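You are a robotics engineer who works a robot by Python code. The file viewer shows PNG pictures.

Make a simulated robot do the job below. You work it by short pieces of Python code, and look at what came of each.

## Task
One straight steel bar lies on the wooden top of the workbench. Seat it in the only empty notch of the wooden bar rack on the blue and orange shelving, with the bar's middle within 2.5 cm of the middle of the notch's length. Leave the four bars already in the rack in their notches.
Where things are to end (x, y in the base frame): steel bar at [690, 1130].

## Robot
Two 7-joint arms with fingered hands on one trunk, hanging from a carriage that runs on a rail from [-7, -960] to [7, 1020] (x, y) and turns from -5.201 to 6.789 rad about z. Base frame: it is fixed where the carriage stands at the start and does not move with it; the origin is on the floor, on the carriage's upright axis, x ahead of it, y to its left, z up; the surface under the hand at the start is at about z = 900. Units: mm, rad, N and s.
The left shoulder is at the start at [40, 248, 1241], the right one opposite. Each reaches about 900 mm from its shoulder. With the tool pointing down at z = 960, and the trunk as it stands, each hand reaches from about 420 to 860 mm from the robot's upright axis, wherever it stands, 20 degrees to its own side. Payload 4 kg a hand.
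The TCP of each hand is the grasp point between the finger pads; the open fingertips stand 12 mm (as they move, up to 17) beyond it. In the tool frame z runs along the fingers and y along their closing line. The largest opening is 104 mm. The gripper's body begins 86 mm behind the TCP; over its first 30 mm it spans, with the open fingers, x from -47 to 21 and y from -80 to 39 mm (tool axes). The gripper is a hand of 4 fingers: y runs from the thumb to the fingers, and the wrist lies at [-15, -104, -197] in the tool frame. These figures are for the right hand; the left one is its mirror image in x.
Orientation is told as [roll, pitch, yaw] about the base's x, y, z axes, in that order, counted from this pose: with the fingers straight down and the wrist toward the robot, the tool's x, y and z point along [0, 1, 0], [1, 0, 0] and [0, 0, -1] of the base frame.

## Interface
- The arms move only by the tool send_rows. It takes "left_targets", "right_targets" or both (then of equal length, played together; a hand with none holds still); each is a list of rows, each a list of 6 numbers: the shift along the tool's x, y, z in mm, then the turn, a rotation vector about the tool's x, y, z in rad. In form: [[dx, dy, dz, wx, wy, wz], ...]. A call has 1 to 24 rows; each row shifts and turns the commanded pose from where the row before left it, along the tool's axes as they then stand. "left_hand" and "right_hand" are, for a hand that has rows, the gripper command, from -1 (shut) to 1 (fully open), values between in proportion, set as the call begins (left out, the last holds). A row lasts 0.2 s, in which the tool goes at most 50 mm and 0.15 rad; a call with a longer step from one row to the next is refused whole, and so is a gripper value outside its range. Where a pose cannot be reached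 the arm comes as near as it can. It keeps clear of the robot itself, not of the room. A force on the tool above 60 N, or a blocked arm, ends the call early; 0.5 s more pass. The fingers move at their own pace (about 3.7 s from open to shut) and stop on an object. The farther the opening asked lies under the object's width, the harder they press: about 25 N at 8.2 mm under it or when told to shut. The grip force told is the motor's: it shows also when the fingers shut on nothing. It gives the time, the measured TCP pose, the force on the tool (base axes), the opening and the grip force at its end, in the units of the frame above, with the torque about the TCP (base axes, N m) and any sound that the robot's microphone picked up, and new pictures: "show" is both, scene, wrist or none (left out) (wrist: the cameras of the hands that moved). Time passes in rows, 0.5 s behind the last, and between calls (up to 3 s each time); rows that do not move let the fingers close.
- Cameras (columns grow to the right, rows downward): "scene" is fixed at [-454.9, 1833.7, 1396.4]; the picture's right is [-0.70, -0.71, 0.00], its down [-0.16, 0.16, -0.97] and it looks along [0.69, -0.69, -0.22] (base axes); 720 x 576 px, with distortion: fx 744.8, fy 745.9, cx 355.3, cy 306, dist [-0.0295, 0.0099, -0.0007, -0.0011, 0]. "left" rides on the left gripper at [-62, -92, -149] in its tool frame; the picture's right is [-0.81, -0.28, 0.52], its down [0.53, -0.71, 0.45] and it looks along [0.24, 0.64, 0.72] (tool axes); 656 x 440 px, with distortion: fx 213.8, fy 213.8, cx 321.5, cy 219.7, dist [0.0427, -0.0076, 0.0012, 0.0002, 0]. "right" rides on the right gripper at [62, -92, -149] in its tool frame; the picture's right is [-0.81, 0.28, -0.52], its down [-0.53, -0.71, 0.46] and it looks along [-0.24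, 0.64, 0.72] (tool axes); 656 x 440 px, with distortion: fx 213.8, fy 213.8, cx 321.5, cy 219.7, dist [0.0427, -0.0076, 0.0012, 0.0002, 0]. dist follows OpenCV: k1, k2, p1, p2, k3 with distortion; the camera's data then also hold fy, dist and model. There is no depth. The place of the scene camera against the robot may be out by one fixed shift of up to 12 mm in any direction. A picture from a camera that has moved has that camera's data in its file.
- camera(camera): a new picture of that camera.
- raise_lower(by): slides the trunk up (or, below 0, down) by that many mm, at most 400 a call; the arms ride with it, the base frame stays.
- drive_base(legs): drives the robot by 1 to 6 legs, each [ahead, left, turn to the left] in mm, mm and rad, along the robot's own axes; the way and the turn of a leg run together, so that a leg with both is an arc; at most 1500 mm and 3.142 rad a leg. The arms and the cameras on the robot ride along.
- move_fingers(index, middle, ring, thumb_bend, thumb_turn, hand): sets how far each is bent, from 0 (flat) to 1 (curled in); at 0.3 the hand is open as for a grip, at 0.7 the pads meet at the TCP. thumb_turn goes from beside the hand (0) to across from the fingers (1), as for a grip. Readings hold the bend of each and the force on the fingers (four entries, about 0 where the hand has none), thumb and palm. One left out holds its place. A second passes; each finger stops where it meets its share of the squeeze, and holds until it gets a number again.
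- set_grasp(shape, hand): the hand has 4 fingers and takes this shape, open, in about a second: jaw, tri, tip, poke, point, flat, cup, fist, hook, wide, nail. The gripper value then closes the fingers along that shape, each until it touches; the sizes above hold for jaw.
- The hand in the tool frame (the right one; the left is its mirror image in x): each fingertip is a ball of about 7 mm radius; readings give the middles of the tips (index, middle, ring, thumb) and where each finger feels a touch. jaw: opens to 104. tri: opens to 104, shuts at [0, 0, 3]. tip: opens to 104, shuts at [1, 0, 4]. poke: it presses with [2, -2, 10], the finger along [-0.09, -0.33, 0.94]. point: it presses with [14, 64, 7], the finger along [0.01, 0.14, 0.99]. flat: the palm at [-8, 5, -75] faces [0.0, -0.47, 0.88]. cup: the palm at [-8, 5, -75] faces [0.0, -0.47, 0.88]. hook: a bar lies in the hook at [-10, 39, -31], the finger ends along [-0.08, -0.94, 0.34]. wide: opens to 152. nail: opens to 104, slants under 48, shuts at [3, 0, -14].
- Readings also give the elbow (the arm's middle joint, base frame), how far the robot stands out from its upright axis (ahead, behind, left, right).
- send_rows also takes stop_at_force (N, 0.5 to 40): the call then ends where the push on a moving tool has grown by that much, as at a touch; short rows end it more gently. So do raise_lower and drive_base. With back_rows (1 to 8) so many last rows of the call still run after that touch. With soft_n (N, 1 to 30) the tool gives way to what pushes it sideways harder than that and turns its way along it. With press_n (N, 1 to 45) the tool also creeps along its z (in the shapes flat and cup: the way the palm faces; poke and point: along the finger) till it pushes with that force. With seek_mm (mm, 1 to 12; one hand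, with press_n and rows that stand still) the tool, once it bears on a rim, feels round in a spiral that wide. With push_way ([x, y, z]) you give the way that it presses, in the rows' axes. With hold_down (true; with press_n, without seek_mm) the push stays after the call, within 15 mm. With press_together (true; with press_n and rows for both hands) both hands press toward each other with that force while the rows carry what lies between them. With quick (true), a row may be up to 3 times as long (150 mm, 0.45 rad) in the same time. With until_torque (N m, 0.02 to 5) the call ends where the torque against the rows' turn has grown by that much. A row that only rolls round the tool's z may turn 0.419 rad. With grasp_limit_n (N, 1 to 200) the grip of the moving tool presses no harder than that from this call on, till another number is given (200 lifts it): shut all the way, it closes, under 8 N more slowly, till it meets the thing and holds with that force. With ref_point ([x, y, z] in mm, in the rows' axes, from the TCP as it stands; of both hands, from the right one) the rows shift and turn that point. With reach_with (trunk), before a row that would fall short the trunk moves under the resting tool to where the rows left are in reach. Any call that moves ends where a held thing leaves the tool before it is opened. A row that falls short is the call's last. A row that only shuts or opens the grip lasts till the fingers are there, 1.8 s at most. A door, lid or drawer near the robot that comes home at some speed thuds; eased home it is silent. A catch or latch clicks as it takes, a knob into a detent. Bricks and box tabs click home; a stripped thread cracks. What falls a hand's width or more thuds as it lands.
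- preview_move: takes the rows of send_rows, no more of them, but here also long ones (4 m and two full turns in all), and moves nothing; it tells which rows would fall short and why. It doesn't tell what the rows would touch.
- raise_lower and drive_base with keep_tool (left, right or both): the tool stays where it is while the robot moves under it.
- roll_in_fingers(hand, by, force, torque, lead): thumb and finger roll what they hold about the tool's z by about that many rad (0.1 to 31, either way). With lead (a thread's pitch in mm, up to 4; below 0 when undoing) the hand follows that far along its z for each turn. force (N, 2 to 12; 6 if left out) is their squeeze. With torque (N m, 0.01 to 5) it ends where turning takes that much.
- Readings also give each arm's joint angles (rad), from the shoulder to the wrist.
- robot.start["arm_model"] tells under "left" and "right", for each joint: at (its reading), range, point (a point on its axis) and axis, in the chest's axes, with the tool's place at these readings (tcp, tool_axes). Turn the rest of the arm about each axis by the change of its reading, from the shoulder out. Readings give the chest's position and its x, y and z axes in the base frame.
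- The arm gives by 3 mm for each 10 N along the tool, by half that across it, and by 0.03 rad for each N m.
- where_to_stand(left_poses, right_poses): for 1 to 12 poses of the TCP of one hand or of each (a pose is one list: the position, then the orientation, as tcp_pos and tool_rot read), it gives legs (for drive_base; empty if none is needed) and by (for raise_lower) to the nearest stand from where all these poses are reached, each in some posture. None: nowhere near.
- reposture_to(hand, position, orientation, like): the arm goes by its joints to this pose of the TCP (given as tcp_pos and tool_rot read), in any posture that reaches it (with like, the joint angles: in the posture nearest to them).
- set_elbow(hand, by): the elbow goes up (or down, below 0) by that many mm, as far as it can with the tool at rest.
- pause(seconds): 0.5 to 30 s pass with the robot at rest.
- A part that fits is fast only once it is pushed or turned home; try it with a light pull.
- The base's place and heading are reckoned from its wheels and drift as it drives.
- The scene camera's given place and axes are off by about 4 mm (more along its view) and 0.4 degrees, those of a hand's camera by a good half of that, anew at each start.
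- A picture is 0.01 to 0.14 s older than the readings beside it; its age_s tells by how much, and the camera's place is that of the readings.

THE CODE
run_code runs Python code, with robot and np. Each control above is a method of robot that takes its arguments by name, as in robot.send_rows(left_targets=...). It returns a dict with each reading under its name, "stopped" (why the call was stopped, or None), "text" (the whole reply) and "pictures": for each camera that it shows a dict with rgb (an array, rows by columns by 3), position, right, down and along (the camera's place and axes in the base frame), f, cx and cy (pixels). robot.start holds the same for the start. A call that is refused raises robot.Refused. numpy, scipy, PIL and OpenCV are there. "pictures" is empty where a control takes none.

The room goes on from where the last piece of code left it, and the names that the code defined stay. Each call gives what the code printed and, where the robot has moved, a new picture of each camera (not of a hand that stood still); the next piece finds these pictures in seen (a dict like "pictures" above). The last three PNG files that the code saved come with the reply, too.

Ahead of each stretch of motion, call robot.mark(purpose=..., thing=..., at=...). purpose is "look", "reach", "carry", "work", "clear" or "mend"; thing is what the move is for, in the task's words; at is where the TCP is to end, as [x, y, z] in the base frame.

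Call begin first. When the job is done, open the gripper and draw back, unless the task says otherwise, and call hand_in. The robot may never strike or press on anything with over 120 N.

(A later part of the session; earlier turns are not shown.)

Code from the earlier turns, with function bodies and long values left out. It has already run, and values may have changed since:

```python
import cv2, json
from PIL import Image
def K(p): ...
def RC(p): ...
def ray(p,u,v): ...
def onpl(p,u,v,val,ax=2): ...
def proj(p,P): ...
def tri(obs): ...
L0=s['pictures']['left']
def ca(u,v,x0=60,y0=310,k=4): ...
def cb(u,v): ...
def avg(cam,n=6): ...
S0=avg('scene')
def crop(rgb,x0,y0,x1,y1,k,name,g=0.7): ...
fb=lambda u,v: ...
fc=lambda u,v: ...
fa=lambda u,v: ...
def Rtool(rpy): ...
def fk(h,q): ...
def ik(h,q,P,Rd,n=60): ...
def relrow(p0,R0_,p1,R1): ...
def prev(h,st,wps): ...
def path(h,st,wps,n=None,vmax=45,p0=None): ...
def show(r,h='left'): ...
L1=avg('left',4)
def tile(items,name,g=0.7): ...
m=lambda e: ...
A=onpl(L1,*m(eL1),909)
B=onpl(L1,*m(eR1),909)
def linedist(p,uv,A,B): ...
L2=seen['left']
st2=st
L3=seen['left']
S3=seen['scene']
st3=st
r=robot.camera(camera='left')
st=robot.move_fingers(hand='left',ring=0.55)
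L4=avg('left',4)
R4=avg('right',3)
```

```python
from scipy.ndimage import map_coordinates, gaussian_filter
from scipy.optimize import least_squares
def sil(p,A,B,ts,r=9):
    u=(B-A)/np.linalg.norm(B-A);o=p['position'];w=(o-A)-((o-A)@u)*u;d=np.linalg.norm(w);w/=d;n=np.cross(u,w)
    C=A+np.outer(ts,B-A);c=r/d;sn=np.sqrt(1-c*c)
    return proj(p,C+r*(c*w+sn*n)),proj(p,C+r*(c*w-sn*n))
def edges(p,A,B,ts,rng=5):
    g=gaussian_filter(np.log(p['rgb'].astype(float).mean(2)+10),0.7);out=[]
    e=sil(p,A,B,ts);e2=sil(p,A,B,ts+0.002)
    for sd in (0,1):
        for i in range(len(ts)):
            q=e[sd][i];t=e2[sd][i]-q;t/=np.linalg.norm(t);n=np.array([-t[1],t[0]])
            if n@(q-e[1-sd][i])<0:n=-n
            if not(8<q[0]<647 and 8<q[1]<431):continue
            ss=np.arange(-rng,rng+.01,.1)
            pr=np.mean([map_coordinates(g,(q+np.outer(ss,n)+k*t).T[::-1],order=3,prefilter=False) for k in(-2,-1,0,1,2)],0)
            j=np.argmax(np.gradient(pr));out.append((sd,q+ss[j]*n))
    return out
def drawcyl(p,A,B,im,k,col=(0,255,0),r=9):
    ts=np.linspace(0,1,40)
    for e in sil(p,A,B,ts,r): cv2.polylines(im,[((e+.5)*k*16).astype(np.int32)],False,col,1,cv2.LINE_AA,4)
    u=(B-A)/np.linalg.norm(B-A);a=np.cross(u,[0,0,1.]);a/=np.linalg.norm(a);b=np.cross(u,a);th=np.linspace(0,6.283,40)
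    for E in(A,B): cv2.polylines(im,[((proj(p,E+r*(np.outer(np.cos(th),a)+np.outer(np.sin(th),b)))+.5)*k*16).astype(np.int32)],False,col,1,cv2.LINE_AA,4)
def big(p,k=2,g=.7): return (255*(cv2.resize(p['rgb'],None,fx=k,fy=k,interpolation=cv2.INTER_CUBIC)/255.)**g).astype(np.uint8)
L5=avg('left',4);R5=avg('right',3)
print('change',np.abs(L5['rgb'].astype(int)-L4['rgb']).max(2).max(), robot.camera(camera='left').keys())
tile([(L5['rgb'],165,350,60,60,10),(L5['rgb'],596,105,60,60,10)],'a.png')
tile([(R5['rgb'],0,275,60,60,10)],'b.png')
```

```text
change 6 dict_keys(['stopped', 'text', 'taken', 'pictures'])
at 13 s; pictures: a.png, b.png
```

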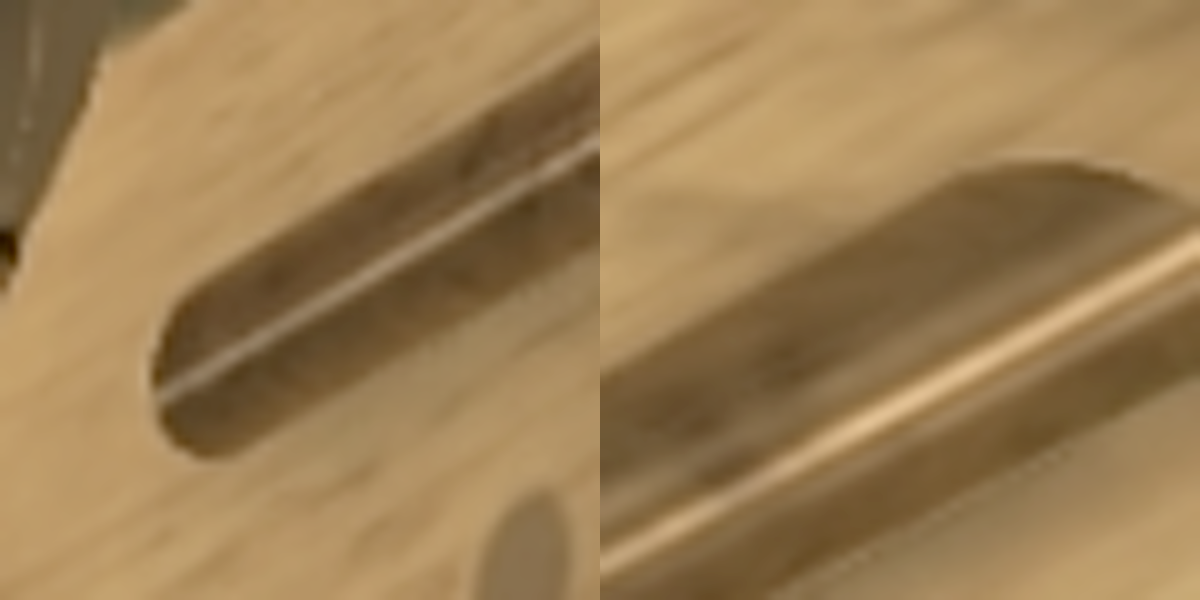

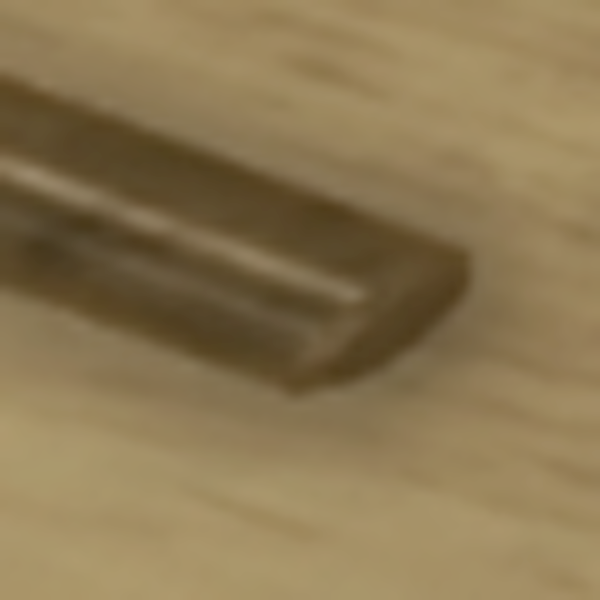

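```python
def fitaxis(p,A,B,ts,r=9,freez=False):
    A=np.array(A,float);B=np.array(B,float)
    for rng in(6,3):
        E=edges(p,A,B,ts,rng)
        def mk(x):
            return A+[x[0],0,x[2] if freez else 0],B+[x[1],0,x[3] if freez else 0]
        def f(x):
            a,b=mk(x);return [abs(linedist(p,q,a,b))-(r if freez else r+x[2]) for sd,q in E]
        o=least_squares(f,np.zeros(4 if freez else 3),loss='soft_l1',f_scale=.3);A,B=mk(o.x)
    return A,B,o.x,np.median(np.abs(o.fun))
def endpos(p,A,B,uvs,r=9):
    # axial position of rim points (visible side of the cylinder)
    u=(B-A)/np.linalg.norm(B-A);out=[]
    for uv in uvs:
        d=ray(p,*uv);o=p['position']-A;dp=d-(d@u)*u;op=o-(o@u)*u
        a=dp@dp;b=2*dp@op;c=op@op-r*r;t=(-b-np.sqrt(max(0,b*b-4*a*c)))/2/a
        out.append(A+((o+t*d)@u)*u)
    return np.array(out)
ts=np.linspace(.03,.95,50)
A5,B5,x,e=fitaxis(L5,[413,284,909],[402,-178,909],ts);print(A5,B5,x,e)
print(endpos(L5,A5,B5,[ca(*q,165,350,10) for q in[(152,385),(160,338),(165,435)]]))
print(endpos(L5,A5,B5,[ca(*q,596,105,10) for q in[(440,160),(520,175),(590,208)]]))
print('right cam',onpl(R5,*m([ca(466,250,0,275,10),ca(295,395,0,275,10)]),909))
A1,B1,x,e=fitaxis(L1,A,B,np.linspace(.45,.95,30));print('L1',A1,B1,x,e)
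print(endpos(L1,A1,B1,[ca(187,362,205,330,10),ca(1000-600,230,555,145,10)]))
print('L2',fitaxis(L2,A,B,np.r_[np.linspace(.12,.3,10),np.linspace(.55,.85,25)]))
p3=np.array(st3['left_tcp_pos'])
a,b,x,e=fitaxis(L3,[425,284,909],[416,-170,992],np.r_[np.linspace(.03,.3,15),np.linspace(.55,.8,25)],freez=True);print('L3',a,b,e,a+(b-a)*(a[1]-52)/(a[1]-b[1])-p3)
a,b,x,e=fitaxis(L2,A,B,np.r_[np.linspace(.12,.3,10),np.linspace(.55,.85,25)],freez=True);print('L2',a,b,e,a+(b-a)*(a[1]-52)/(a[1]-b[1])-st2['left_tcp_pos'])
```

```text
[405.637 284.    909.   ] [ 404.09 -178.    909.  ] [ 0.061 -0.045 -0.059] 0.08508416393934848
[[405.625 280.497 909.   ]
 [405.625 280.498 909.   ]
 [405.626 280.838 909.   ]]
[[ 404.08  -180.855  909.   ]
 [ 404.082 -180.502  909.   ]
 [ 404.081 -180.516  909.   ]]
right cam [ 405.087 -181.592  909.   ]
L1 [423.691 285.889 909.   ] [ 410.188 -178.992  909.   ] [ 0.006 -0.008  0.009] 0.0819610834423452
[[ 423.647  284.381  909.   ]
 [ 410.213 -178.131  909.   ]]
L2 (array([421.504, 285.889, 909.   ]), array([ 407.246, -178.992,  909.   ]), array([ 0.044, -0.083, -0.039]), np.float64(0.1501874848312097))
L3 [430.363 284.    896.064] [ 407.016 -170.     996.833] 0.06981009967466978 [-2.067  0.1   -7.242]
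L2 [422.549 285.889 906.969] [ 407.103 -178.992  909.391] 0.11816656987326368 [-1.822  0.2   -3.412]
at 13 s; pictures: none, as the robot has not moved
```

```python
def toolcam(p,st,h='left'):
    R=Rtool(st[h+'_tool_rot']);q=dict(p);q['position']=R.T@(p['position']-st[h+'_tcp_pos'])
    for k in('right','down','along'):q[k]=R.T@p[k]
    return q
T2=toolcam(L2,st2);print(T2['position'])
for x in(-13,-16,-19): print(x,'DIP',onpl(T2,325.4,230.4,x,0),'PIP',onpl(T2,309.6,209.3,x,0),'thumb IP',onpl(T2,332.6,279.9,x,0))
lr=path('left',st,[(403,48,935,-0.15,0,-0.003),(403,48,917,-0.16,0,-0.003)],n=14)
rr=path('right',st,[(420,-190,1030,0.09,0,-0.003),(404.5,-148,960,0.11,0,-0.003),(404.5,-148,919,0.11,0,-0.003)],n=14)
print(np.linalg.norm(np.array(rr)[:,:3],axis=1))
print(robot.preview_move(left_targets=lr,right_targets=rr)['text'])
```

```text
[ -62.068  -92.308 -149.531]
-13 DIP [-13.     23.789  -3.724] PIP [-13.     37.465 -23.397] thumb IP [-13.    -32.127 -26.303]
-16 DIP [-16.     16.691 -12.639] PIP [-16.     29.531 -31.109] thumb IP [-16.    -35.807 -33.837]
-19 DIP [-19.      9.593 -21.553] PIP [-19.     21.597 -38.821] thumb IP [-19.    -39.486 -41.371]
[11.156 22.31  33.461 33.462 33.462 33.463 33.463 33.464 33.465 33.467 33.401 32.938 22.312 11.156]
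every row is in reach
left fingertips at the last pose, as now bent (base frame): [[410.0, 45.0, 915.0], [411.0, 58.0, 915.0], [429.0, 74.0, 912.0], [402.0, 48.0, 919.0]]
right fingertips at the last pose, as now bent (base frame): [[462.0, -142.0, 917.0], [463.0, -158.0, 914.0], [463.0, -176.0, 916.0], [345.0, -147.0, 917.0]]
at 13 s; pictures: scene
```

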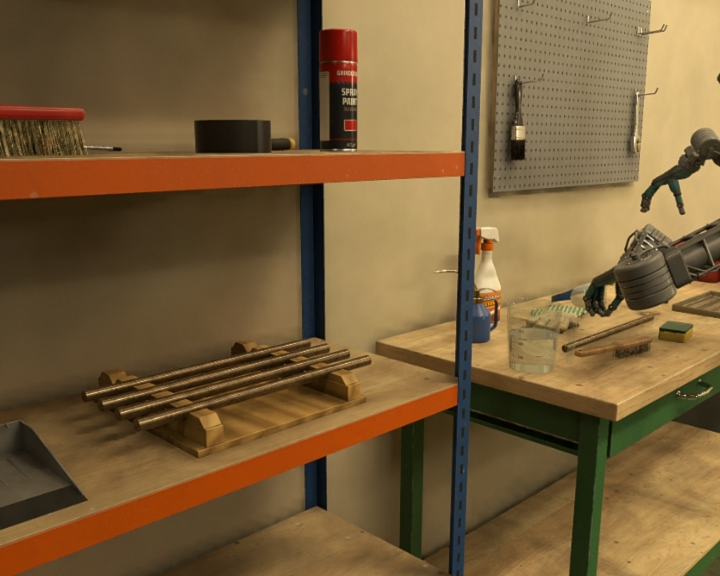

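```python
robot.mark(purpose='mend',thing='steel bar',at=[404,-143,913])
lr=path('left',st,[(403,48,935,-0.14,0,-0.003),(403,48,917,-0.15,0,-0.003)],n=13)
rr=path('right',st,[(420,-190,1030,0.09,0,-0.003),(404.7,-143,960,0.11,0,-0.003),(404.7,-143,918,0.11,0,-0.003)],n=13)
st=robot.send_rows(left_targets=lr,right_targets=rr,left_hand=-0.15,right_hand=-0.2)
print(st['stopped'],st['left_tcp_pos'],st['left_shape'],st['left_fingertips'],st['right_tcp_pos'],st['right_grip_width'],st['right_ft_force'])
if st['stopped'] is None:
    st=robot.send_rows(right_targets=path('right',st,[(404.7,-143,908.5,0.11,0,-0.003)],n=4),stop_at_force=4);show(st,'right')
```

```text
None [402.4, 48.1, 917.2] jaw [[-5.4, 29.0, 3.9], [11.1, 29.3, 4.3], [28.0, 30.2, 0.0], [-0.1, -30.4, 2.9]] [401.9, -143.1, 918.6] 41.7 [0.3, 0.5, 0.2]
stopped stopped in row 4 (right hand): the force on the tool changed by as much as was asked; the commanded pose now lies on the row's line, as far along as the tool got
  time_s 17.2
  right_tcp_pos [406.6, -143.2, 913.3]
  right_tool_rot [0.109, -0.005, -0.004]
  right_ft_force [0.4, -0.4, 3.0]
  right_ft_torque [-0.04, -0.09, 0.01]
  right_grip_width 41.6
  right_grip_force 0.0
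  right_shape jaw
  right_bend [0.54, 0.55, 0.54, 0.54, 1.0]
  right_finger forces [0.0, 3.1, 0.0, 0.0, 0.0, 0.0]
  right_fingertips [[5.7, 27.6, 4.0], [-11.3, 26.9, 4.1], [-27.1, 28.6, 0.0], [0.6, -27.5, 2.2]]
  right_touch [None, [-15.3, 25.7, 11.1], None, None]
  right_joint angles [0.99, 0.607, -1.473, 2.238, -2.744, 1.567, -1.555]
  right_elbow [276.3, -529.8, 1090.8]
  right joints allow a turn about the tool's z of [5.585, -1.222]
  trunk travel left (down, up) [-363.0, 400.0]
  robot x, y, heading [0.7, -120.7, -0.006]
  stands out [472.0, 94.0, 602.0, 474.0]
  chest position [-0.1, -120.1, 1241.4]
  chest axes [[1.0, -0.0023, 0.0002], [0.0023, 1.0, 0.0], [-0.0002, 0.0, 1.0]]
  stopped in row 4 (right hand) the force on the tool changed by as much as was asked; the commanded pose now lies on the row's line, as far along as the tool got
at 17 s; pictures: scene, right, left
```

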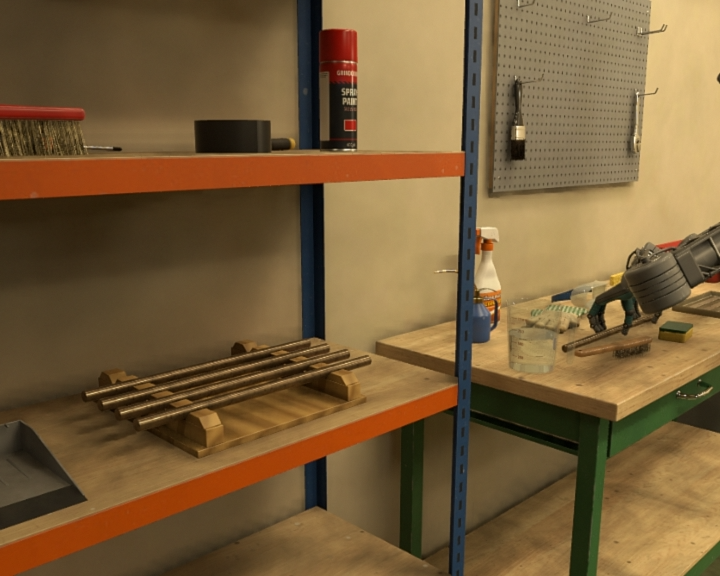

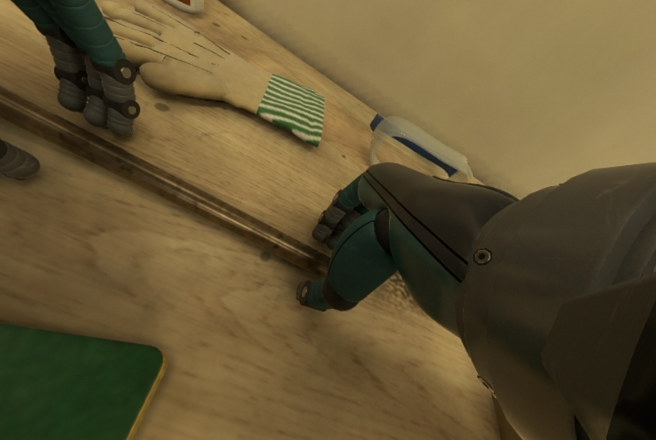

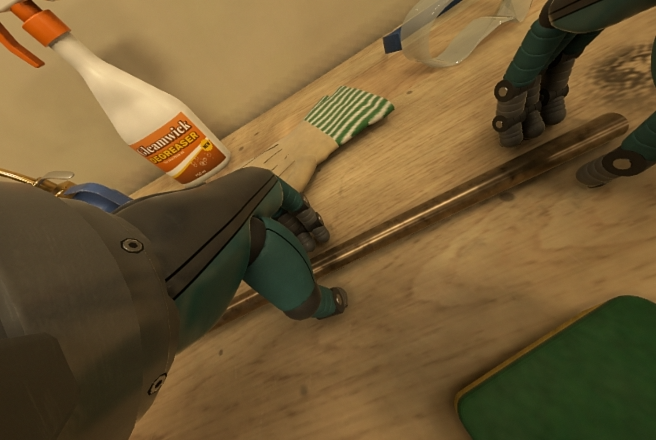

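```python
st=robot.send_rows(right_targets=path('right',st,[(404.8,-143.2,911.8,0.11,-0.005,-0.004)],n=4)+[[0]*6]*4,right_hand=-1)
print({k:st[k] for k in st if k.startswith('right_')})
if st['stopped'] is None and 12<st['right_grip_width']<19 and st['right_grip_force']>18:
    p=st['right_tcp_pos']
    st=robot.send_rows(right_targets=path('right',st,[(p[0],p[1]+2,p[2]+36,0.026,-0.005,-0.004)],n=6));show(st,'right');print(st['left_tcp_pos'],st['left_tool_rot'],st['left_finger forces'])
```

```text
{'right_tcp_pos': [404.7, -142.3, 911.3], 'right_tool_rot': [0.109, -0.005, -0.001], 'right_ft_force': [1.5, 1.2, 3.8], 'right_mean force': [2.2, 0.19, 4.28], 'right_ft_torque': [-0.04, -0.05, 0.15], 'right_grip_width': 13.7, 'right_grip_force': 25.1, 'right_shape': 'jaw', 'right_bend': [0.66, 0.66, 0.65, 0.64, 1.0], 'right_finger forces': [12.9, 9.7, 4.3, 0.0, 22.8, 0.0], 'right_fingertips': [[4.0, 12.3, 2.8], [-9.2, 13.3, 3.1], [-27.2, 13.1, 1.0], [-0.5, -13.8, 2.0]], 'right_touch': [[3.8, 8.7, 3.6], [-11.9, 8.3, 4.7], [-26.6, 9.2, 0.5], [0.4, -9.4, 2.0]], 'right_joint angles': [0.99, 0.611, -1.477, 2.241, -2.747, 1.566, -1.555], 'right_elbow': [278.5, -531.0, 1086.9]}
stopped None
  time_s 22.7
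  right_tcp_pos [405.0, -141.1, 946.8]
  right_tool_rot [0.036, -0.001, -0.006]
  right_ft_force [-0.8, 1.9, -5.3]
  right_ft_torque [0.04, -0.02, 0.1]
  right_grip_width 12.6
  right_grip_force 25.3
  right_shape jaw
  right_bend [0.66, 0.66, 0.66, 0.63, 1.0]
  right_finger forces [11.3, 7.0, 3.8, 0.0, 22.3, 0.0]
  right_fingertips [[7.4, 11.8, 4.4], [-9.2, 13.3, 3.1], [-27.2, 13.1, 1.0], [0.5, -15.3, 1.9]]
  right_touch [[7.4, 7.9, 3.2], [-10.0, 8.0, 3.2], [-26.8, 7.6, 0.4], [-0.2, -10.8, 2.3]]
  right_joint angles [1.15, 0.555, -1.515, 2.251, -2.606, 1.676, -1.525]
  right_elbow [304.5, -513.2, 1123.6]
  right joints allow a turn about the tool's z of [4.887, -1.222]
  trunk travel left (down, up) [-363.0, 400.0]
  robot x, y, heading [0.7, -120.7, -0.006]
  stands out [468.0, 94.0, 602.0, 456.0]
  chest position [-1.7, -120.7, 1241.0]
  chest axes [[1.0, -0.0023, -0.0003], [0.0023, 1.0, 0.0002], [0.0003, -0.0002, 1.0]]
[402.5, 49.1, 917.9] [-0.146, 0.001, -0.004] [0.0, 0.1, 0.1, 0.1, 0.1, 0.1]
at 23 s; pictures: scene, right
```

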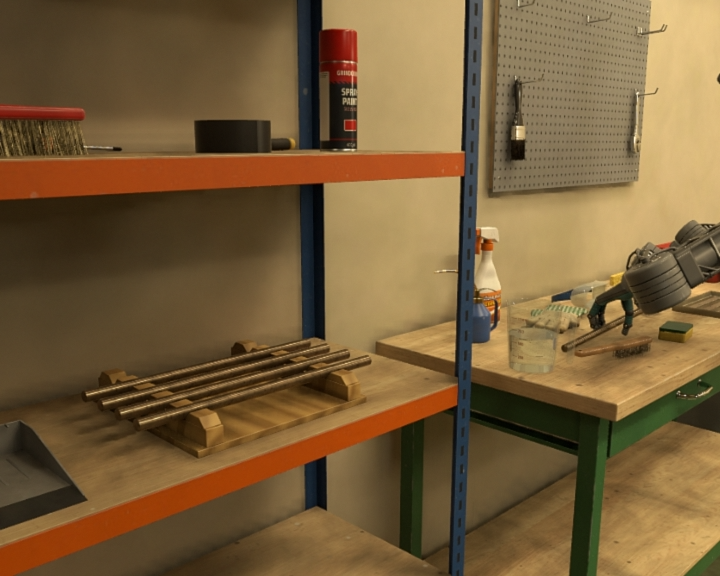

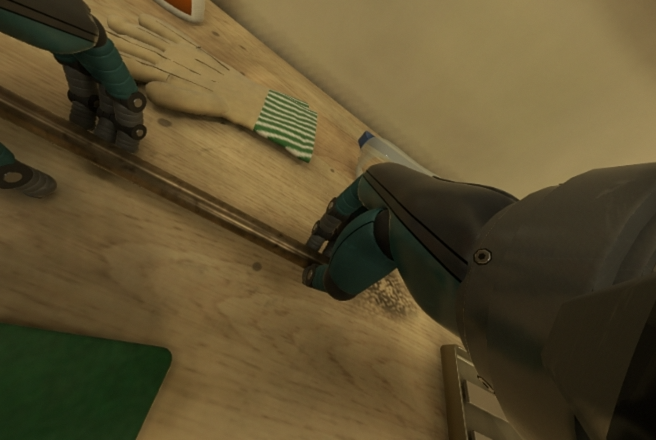

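```python
L6=avg('left',2)
a,b,x,e=fitaxis(L6,[405.6,280.5,909],[404,-179,947],np.linspace(.53,.85,30));print(a,b,x,e)
mid=(a+b)/2;print(Rtool(st['left_tool_rot']).T@(mid-st['left_tcp_pos']))
if abs(mid[0]-404.5)<3:
    st=robot.send_rows(left_targets=[[0]*6]*8,left_hand=-1);show(st);print({k:st[k] for k in st if k.startswith('right_')})
```

```text
[409.984 280.5   909.   ] [ 401.47 -179.    947.  ] [ 0.068 -0.031 -0.036] 0.0623380424512483
[  0.175   3.21  -10.238]
stopped None
  time_s 26.1
  left_tcp_pos [403.2, 47.7, 913.8]
  left_tool_rot [-0.148, 0.003, -0.004]
  left_ft_force [1.0, -0.3, -4.1]
  left_mean force [0.7, 0.1, -1.22]
  left_ft_torque [-0.03, 0.09, -0.02]
  left_grip_width 0.1
  left_grip_force 24.5
  left_shape jaw
  left_bend [0.7, 0.72, 0.7, 0.73, 1.0]
  left_finger forces [14.2, 7.0, 2.1, 0.0, 21.4, 0.0]
  left_fingertips [[-9.5, 8.2, 3.5], [11.8, 1.1, 3.3], [27.8, 6.4, -1.1], [-1.5, -2.0, 0.6]]
  left_touch [[-9.8, 14.1, -13.9], [14.1, 12.5, -11.3], [27.7, 12.8, -11.1], [-1.3, -2.7, -10.4]]
  left_joint angles [0.623, 1.134, -1.082, 2.429, 0.464, -1.246, 1.335]
  left_elbow [150.1, 410.1, 1118.7]
  left joints allow a turn about the tool's z of [4.189, -1.571]
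  trunk travel left (down, up) [-363.0, 400.0]
  robot x, y, heading [0.7, -120.7, -0.006]
  stands out [458.0, 94.0, 602.0, 455.0]
  chest position [-1.9, -121.2, 1240.9]
  chest axes [[1.0, -0.0023, -0.0005], [0.0023, 1.0, -0.0003], [0.0005, 0.0003, 1.0]]
{'right_tcp_pos': [404.2, -142.5, 948.3], 'right_tool_rot': [0.029, 0.007, -0.008], 'right_ft_force': [-0.4, 0.5, 0.2], 'right_mean force': [-0.5, 0.7, -3.85], 'right_ft_torque': [0.04, 0.02, 0.14], 'right_grip_width': 10.9, 'right_grip_force': 24.6, 'right_shape': 'jaw', 'right_bend': [0.67, 0.66, 0.66, 0.64, 1.0], 'right_finger forces': [12.5, 7.1, 3.1, 0.0, 23.4, 0.0], 'right_fingertips': [[6.0, 12.0, 3.4], [-11.5, 11.7, 2.8], [-26.8, 11.8, 0.3], [-0.2, -14.9, 3.9]], 'right_touch': [[5.3, 8.1, 3.7], [-10.7, 7.1, 2.5], [-27.3, 8.6, -0.6], [0.2, -10.4, 2.9]], 'right_joint angles': [1.154, 0.55, -1.51, 2.248, -2.594, 1.684, -1.527], 'right_elbow': [304.5, -512.0, 1125.8]}
at 26 s; pictures: scene, left
```

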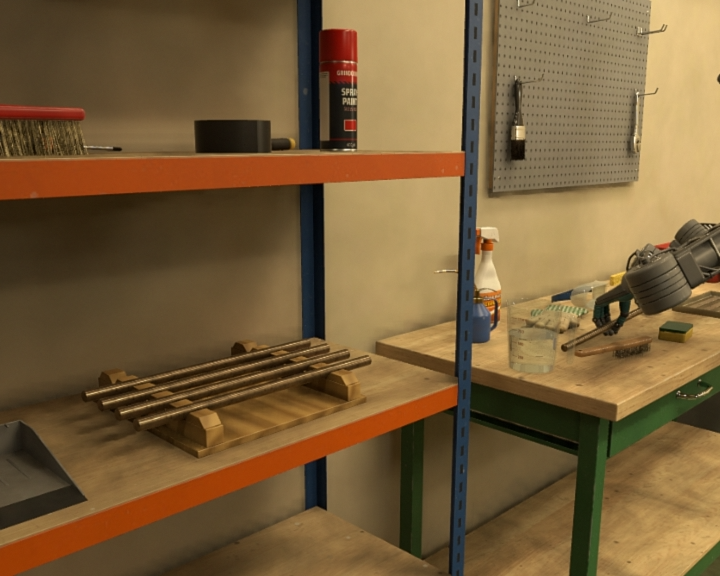

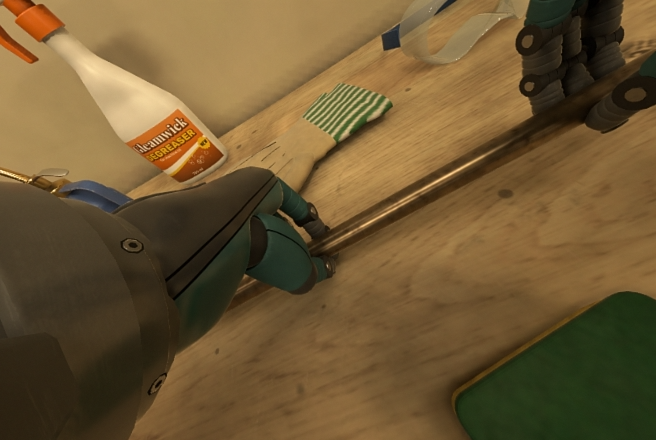

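```python
robot.mark(purpose='carry',thing='steel bar',at=[412,48,960])
Z=[[0.]*6]
rr=Z*4+path('right',st,[(410,-200,1010,0.02,0,0),(490,-400,1190,0,0,0)],n=11)
lr=Z*8+path('left',st,[(412,48,960,-0.063,0,0.01)],n=7)
print(np.linalg.norm(np.array(rr)[:,:3],axis=1).max())
st=robot.send_rows(left_targets=lr,right_targets=rr,right_hand=0.0);show(st)
```

```text
40.75844421320946
stopped None
  time_s 31.8
  left_tcp_pos [410.1, 47.8, 962.9]
  left_tool_rot [-0.065, -0.006, 0.01]
  left_ft_force [-0.4, -0.3, -9.9]
  left_ft_torque [-0.16, 0.03, 0.0]
  left_grip_width 1.0
  left_grip_force 25.1
  left_shape jaw
  left_bend [0.71, 0.72, 0.71, 0.73, 1.0]
  left_finger forces [5.5, 1.7, 4.2, 0.0, 0.8, 0.0]
  left_fingertips [[-4.8, 6.9, 2.0], [9.2, 1.0, 3.0], [26.3, 4.8, -0.8], [0.6, -1.8, 0.5]]
  left_touch [[-5.2, 14.7, -17.6], [7.4, 12.8, -10.3], [28.4, 8.7, -10.0], [0.2, -3.8, -19.5]]
  left_joint angles [0.737, 1.068, -1.028, 2.464, 0.567, -1.463, 1.281]
  left_elbow [172.4, 399.2, 1119.1]
  left joints allow a turn about the tool's z of [4.363, -1.571]
  right joints allow a turn about the tool's z of [5.411, -0.524]
  trunk travel left (down, up) [-363.0, 400.0]
  robot x, y, heading [0.7, -120.7, -0.006]
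  stands out [558.0, 94.0, 593.0, 619.0]
  chest position [-1.9, -121.1, 1241.0]
  chest axes [[1.0, -0.0023, -0.0005], [0.0023, 1.0, -0.0002], [0.0005, 0.0002, 1.0]]
at 32 s; pictures: scene, right, left
```

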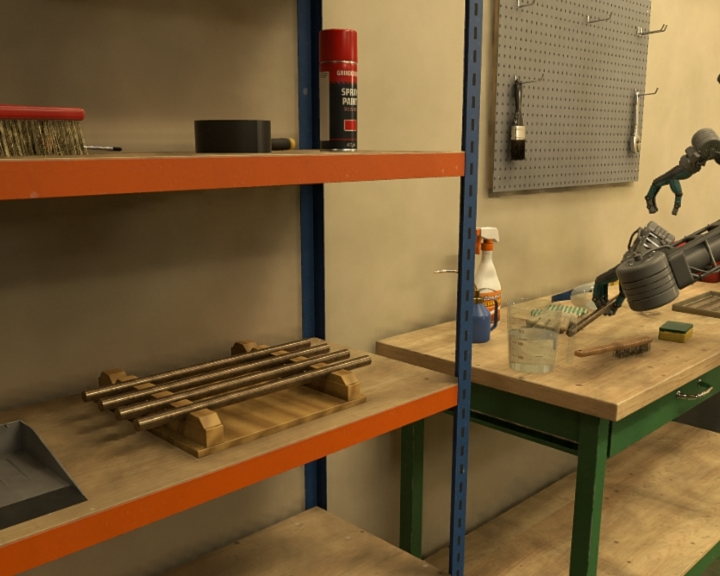

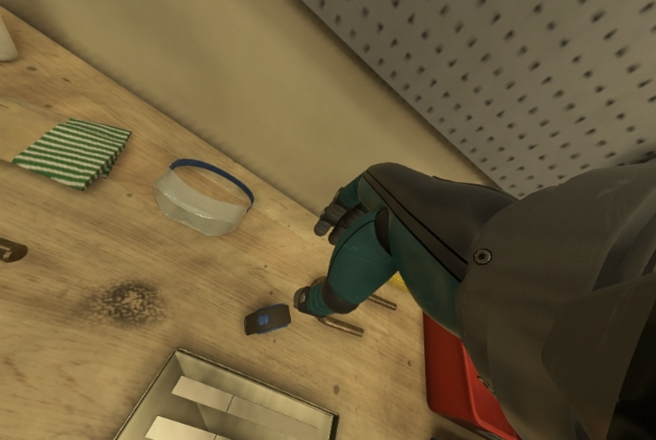

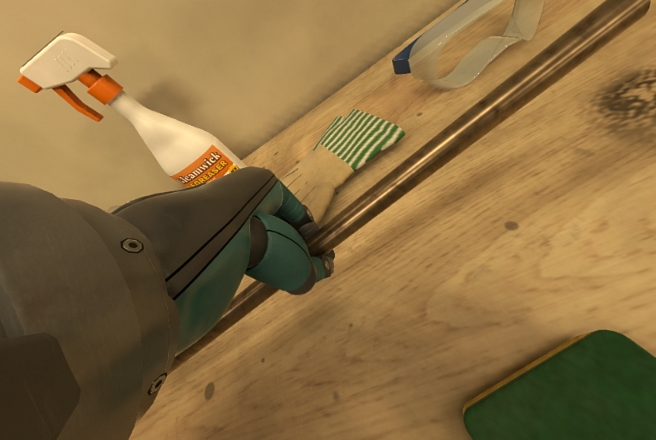

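```python
L7a=seen['left'];st7=st
L7=avg('left',3);R7=avg('right',3);S7=avg('scene',4)
print('change',(np.abs(L7['rgb'].astype(int)-L7a['rgb']).max(2)>25).sum())
crop(S7['rgb'],530,240,690,370,8,'b.png')
ts7=np.r_[np.linspace(.17,.33,12),np.linspace(.53,.93,30)]
a,b=np.array([412,280,950.]),np.array([420,-175,1015.])
for i in range(3): a,b,x,e=fitaxis(L7,a,b,ts7,freez=(i>0));print(a,b,e)
im=big(L7);drawcyl(L7,a,b,im,2);Image.fromarray(im).save('a.png')
tile([(R7['rgb'],0,220,60,60,10),(L7['rgb'],596,0,60,60,10)],'c.png')
```

```text
change 0
[408.084 280.    950.   ] [ 422.849 -175.    1015.   ] 1.3228110071093173
[ 342.491  280.    1023.605] [ 439.518 -175.     997.182] 0.442316371273483
[ 353.593  280.    1006.431] [ 437.822 -175.     999.996] 0.35424518975472186
at 32 s; pictures: b.png, a.png, c.png
```

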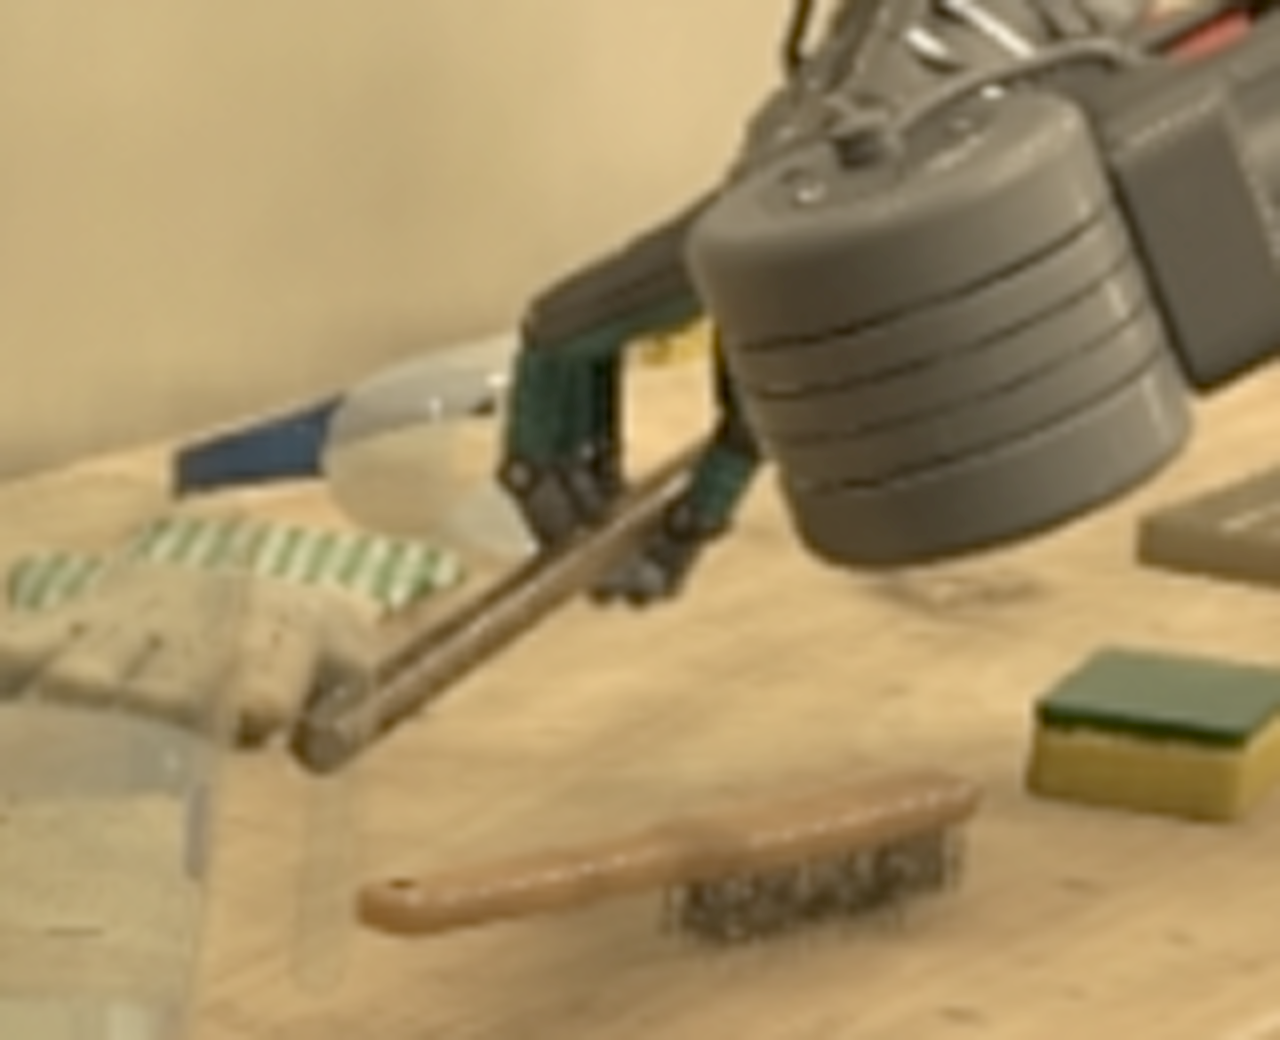

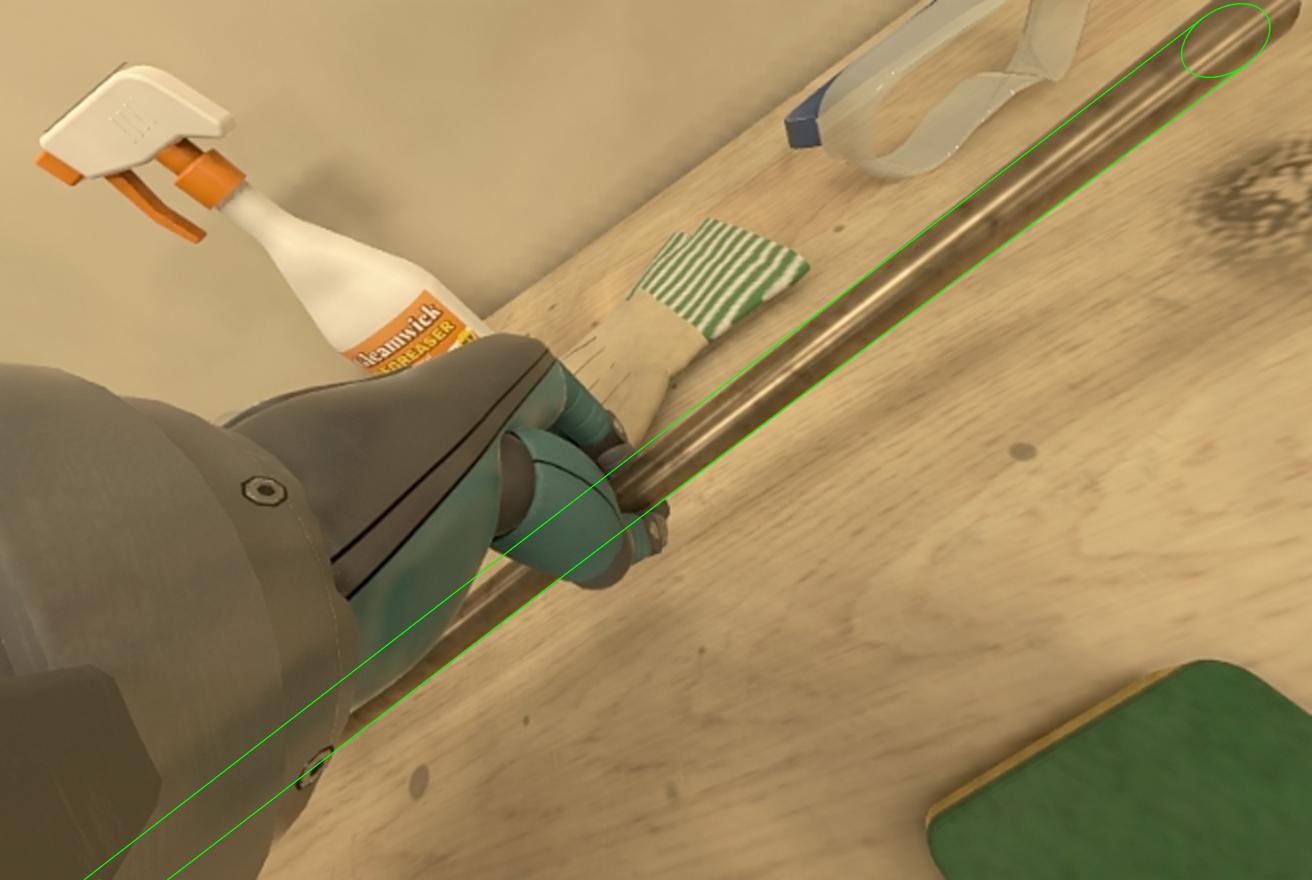

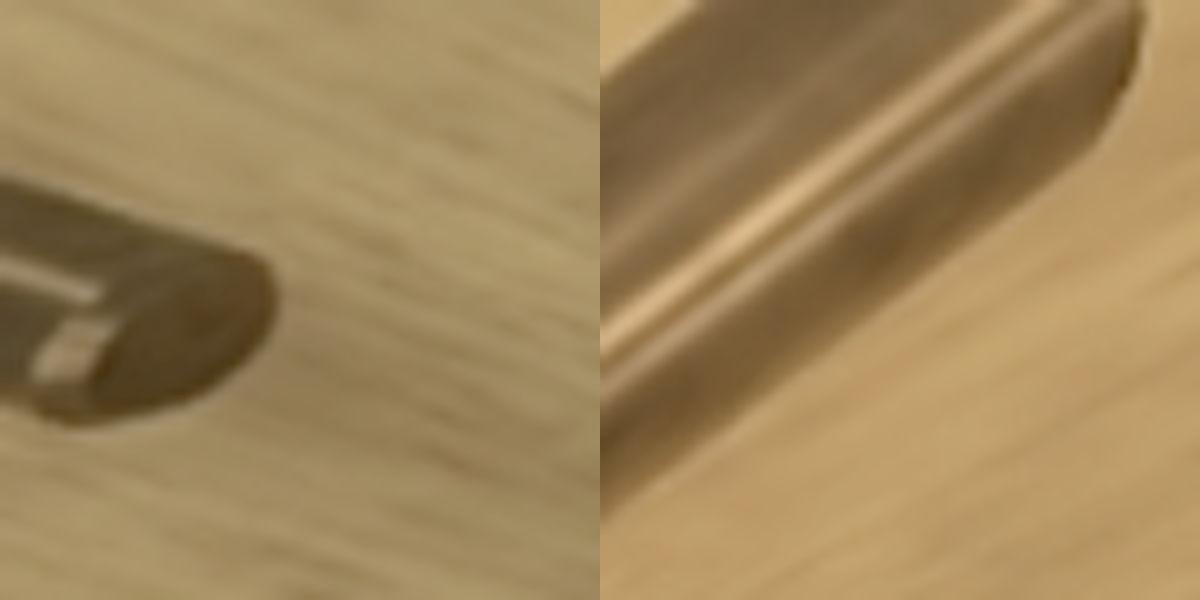

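```python
eB=tri([(R7,*ca(167,337,0,220,10)),(L7,*ca(370,25,596,0,10))]);print(eB)
# scene offset from known bar end on the bench
off=np.array(cb(392,485))-proj(S0,[423.65,284.4,909])[0];print(off)
uv=np.array(ca(318,748,530,240,8))-off
d=ray(S7,*uv);o=S7['position']
for xx in(380,390,400,410): P=onpl(S7,*uv,xx,0);print(P,np.linalg.norm(P-eB[0]))
ts7=np.r_[np.linspace(.25,.36,10),np.linspace(.53,.95,40)]
a,b=np.array([392,278,945.]),eB[0].copy()
for i in range(3): a,b,x,e=fitaxis(L7,a,b,ts7);print(a,b,x,e)
print(fitaxis(L7,a,b,ts7,freez=True))
print(endpos(L7,a,b,[ca(540,30,596,0,10),ca(520,100,596,0,10)]))
```

```text
(array([ 431.08 , -172.63 , 1010.664]), [array([-0.415,  1.021]), array([-2.375, -0.333])])
[1.229 2.845]
[380.    313.929 956.215] 492.2537219629926
[390.    295.726 950.943] 473.93216525846606
[400.    277.523 945.671] 455.8815227846963
[410.    259.32  940.399] 438.13527983508266
[397.172 278.    945.   ] [ 430.366 -172.63  1010.664] [ 0.358 -0.096  0.297] 0.047859187786064794
[397.17 278.   945.  ] [ 430.373 -172.63  1010.664] [-0.003  0.002  0.296] 0.05931876209398368
[397.176 278.    945.   ] [ 430.371 -172.63  1010.664] [ 0.007 -0.001  0.296] 0.05931534504067404
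(array([391.242, 278.   , 952.79 ]), array([ 428.168, -172.63 , 1013.372]), array([-0.751,  0.24 ,  1.109, -0.353]), np.float64(0.03534903754626839))
[[ 430.181 -170.053 1010.288]
 [ 430.197 -170.274 1010.32 ]]
at 32 s; pictures: none, as the robot has not moved
```

```python
print('side beam',onpl(L0,222,380,938),onpl(L0,226,310,938))
lr=path('left',st,[(430,60,1040,0.06,0,0.01),(445,130,1095,0.073,0,0.015),(425,280,1095,0.073,0,0.02),(340,405,1095,0.073,0,0.01),(245,480,1090,0.073,0,-0.02)],n=24)
pv=robot.preview_move(left_targets=lr)['text'];print(pv)
if pv.startswith('every'):
    robot.mark(purpose='carry',thing='steel bar',at=[245,480,1090])
    st=robot.send_rows(left_targets=lr);show(st)
```

```text
side beam [598.983 732.639 938.   ] [750.219 726.209 938.   ]
every row is in reach
left fingertips at the last pose, as now bent (base frame): [[253.0, 476.0, 1090.0], [248.0, 490.0, 1090.0], [252.0, 507.0, 1095.0], [245.0, 480.0, 1092.0]]
stopped None
  time_s 37.8
  left_tcp_pos [246.7, 480.1, 1091.5]
  left_tool_rot [0.073, 0.008, -0.02]
  left_ft_force [-0.6, -0.2, -10.8]
  left_ft_torque [-0.08, 0.09, 0.1]
  left_grip_width 0.2
  left_grip_force 24.4
  left_shape jaw
  left_bend [0.72, 0.73, 0.71, 0.73, 1.0]
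  left_finger forces [14.4, 6.4, 3.7, 0.0, 28.2, 0.0]
  left_fingertips [[-12.3, 2.5, 1.1], [11.8, -2.1, 1.6], [26.9, 6.0, -2.5], [-1.1, -1.2, 0.6]]
  left_touch [[-14.5, 11.9, -17.0], [12.0, 11.9, -14.1], [27.4, 8.0, -9.2], [-0.9, -6.2, -18.3]]
  left_joint angles [1.253, 2.473, -1.333, 2.157, 1.969, -0.841, -0.412]
  left_elbow [-180.9, 353.9, 1321.8]
  left joints allow a turn about the tool's z of [2.967, -3.491]
  trunk travel left (down, up) [-363.0, 400.0]
  robot x, y, heading [0.7, -120.7, -0.006]
  stands out [558.0, 254.0, 656.0, 619.0]
  chest position [-2.0, -121.7, 1241.8]
  chest axes [[1.0, -0.0023, -0.0002], [0.0023, 1.0, -0.0006], [0.0002, 0.0006, 1.0]]
at 38 s; pictures: scene, left
```

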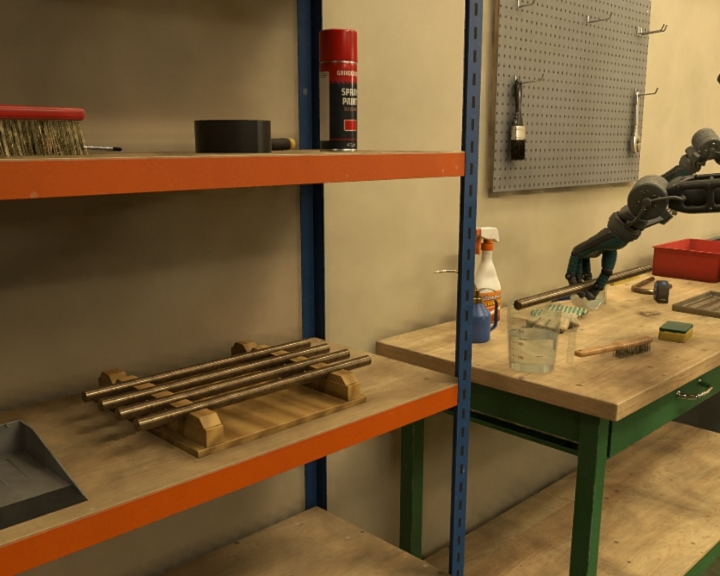

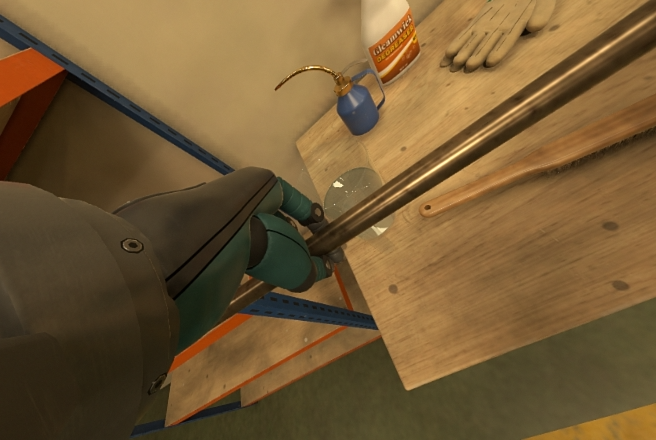

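```python
L8=avg('left',3);S8=avg('scene',4);st8=st
crop(S8['rgb'],500,220,670,330,8,'b.png')
ts8=np.r_[np.linspace(.28,.36,8),np.linspace(.53,.85,40)]
a,b=np.array([245,717,1110.]),np.array([252,255,1110.])
for i in range(4): a,b,x,e=fitaxis(L8,a,b,ts8,freez=i>1);print(a,b,x,e)
im=big(L8);drawcyl(L8,a,b,im,2)
for P in([355,725],[355,765],[395,725]):
    cv2.polylines(im,[((proj(L8,[[P[0],P[1],z] for z in np.linspace(0,1050,30)])+.5)*2).astype(np.int32)],False,(255,0,255),1)
Image.fromarray(im).save('a.png')
```

```text
[ 257.844  717.    1110.   ] [ 241.655  255.    1110.   ] [ 4.772 -2.708  0.487] 0.17628090743923241
[ 258.924  717.    1110.   ] [ 241.144  255.    1110.   ] [ 0.439 -0.185  0.543] 0.15884774068679341
[ 265.25   717.    1100.106] [ 230.381  255.    1125.194] [ 1.136 -0.432 -1.62   0.617] 0.05634688476857708
[ 265.103  717.    1100.41 ] [ 230.448  255.    1125.059] [ 0.058 -0.008 -0.085  0.007] 0.0613145625509075
at 38 s; pictures: b.png, a.png
```

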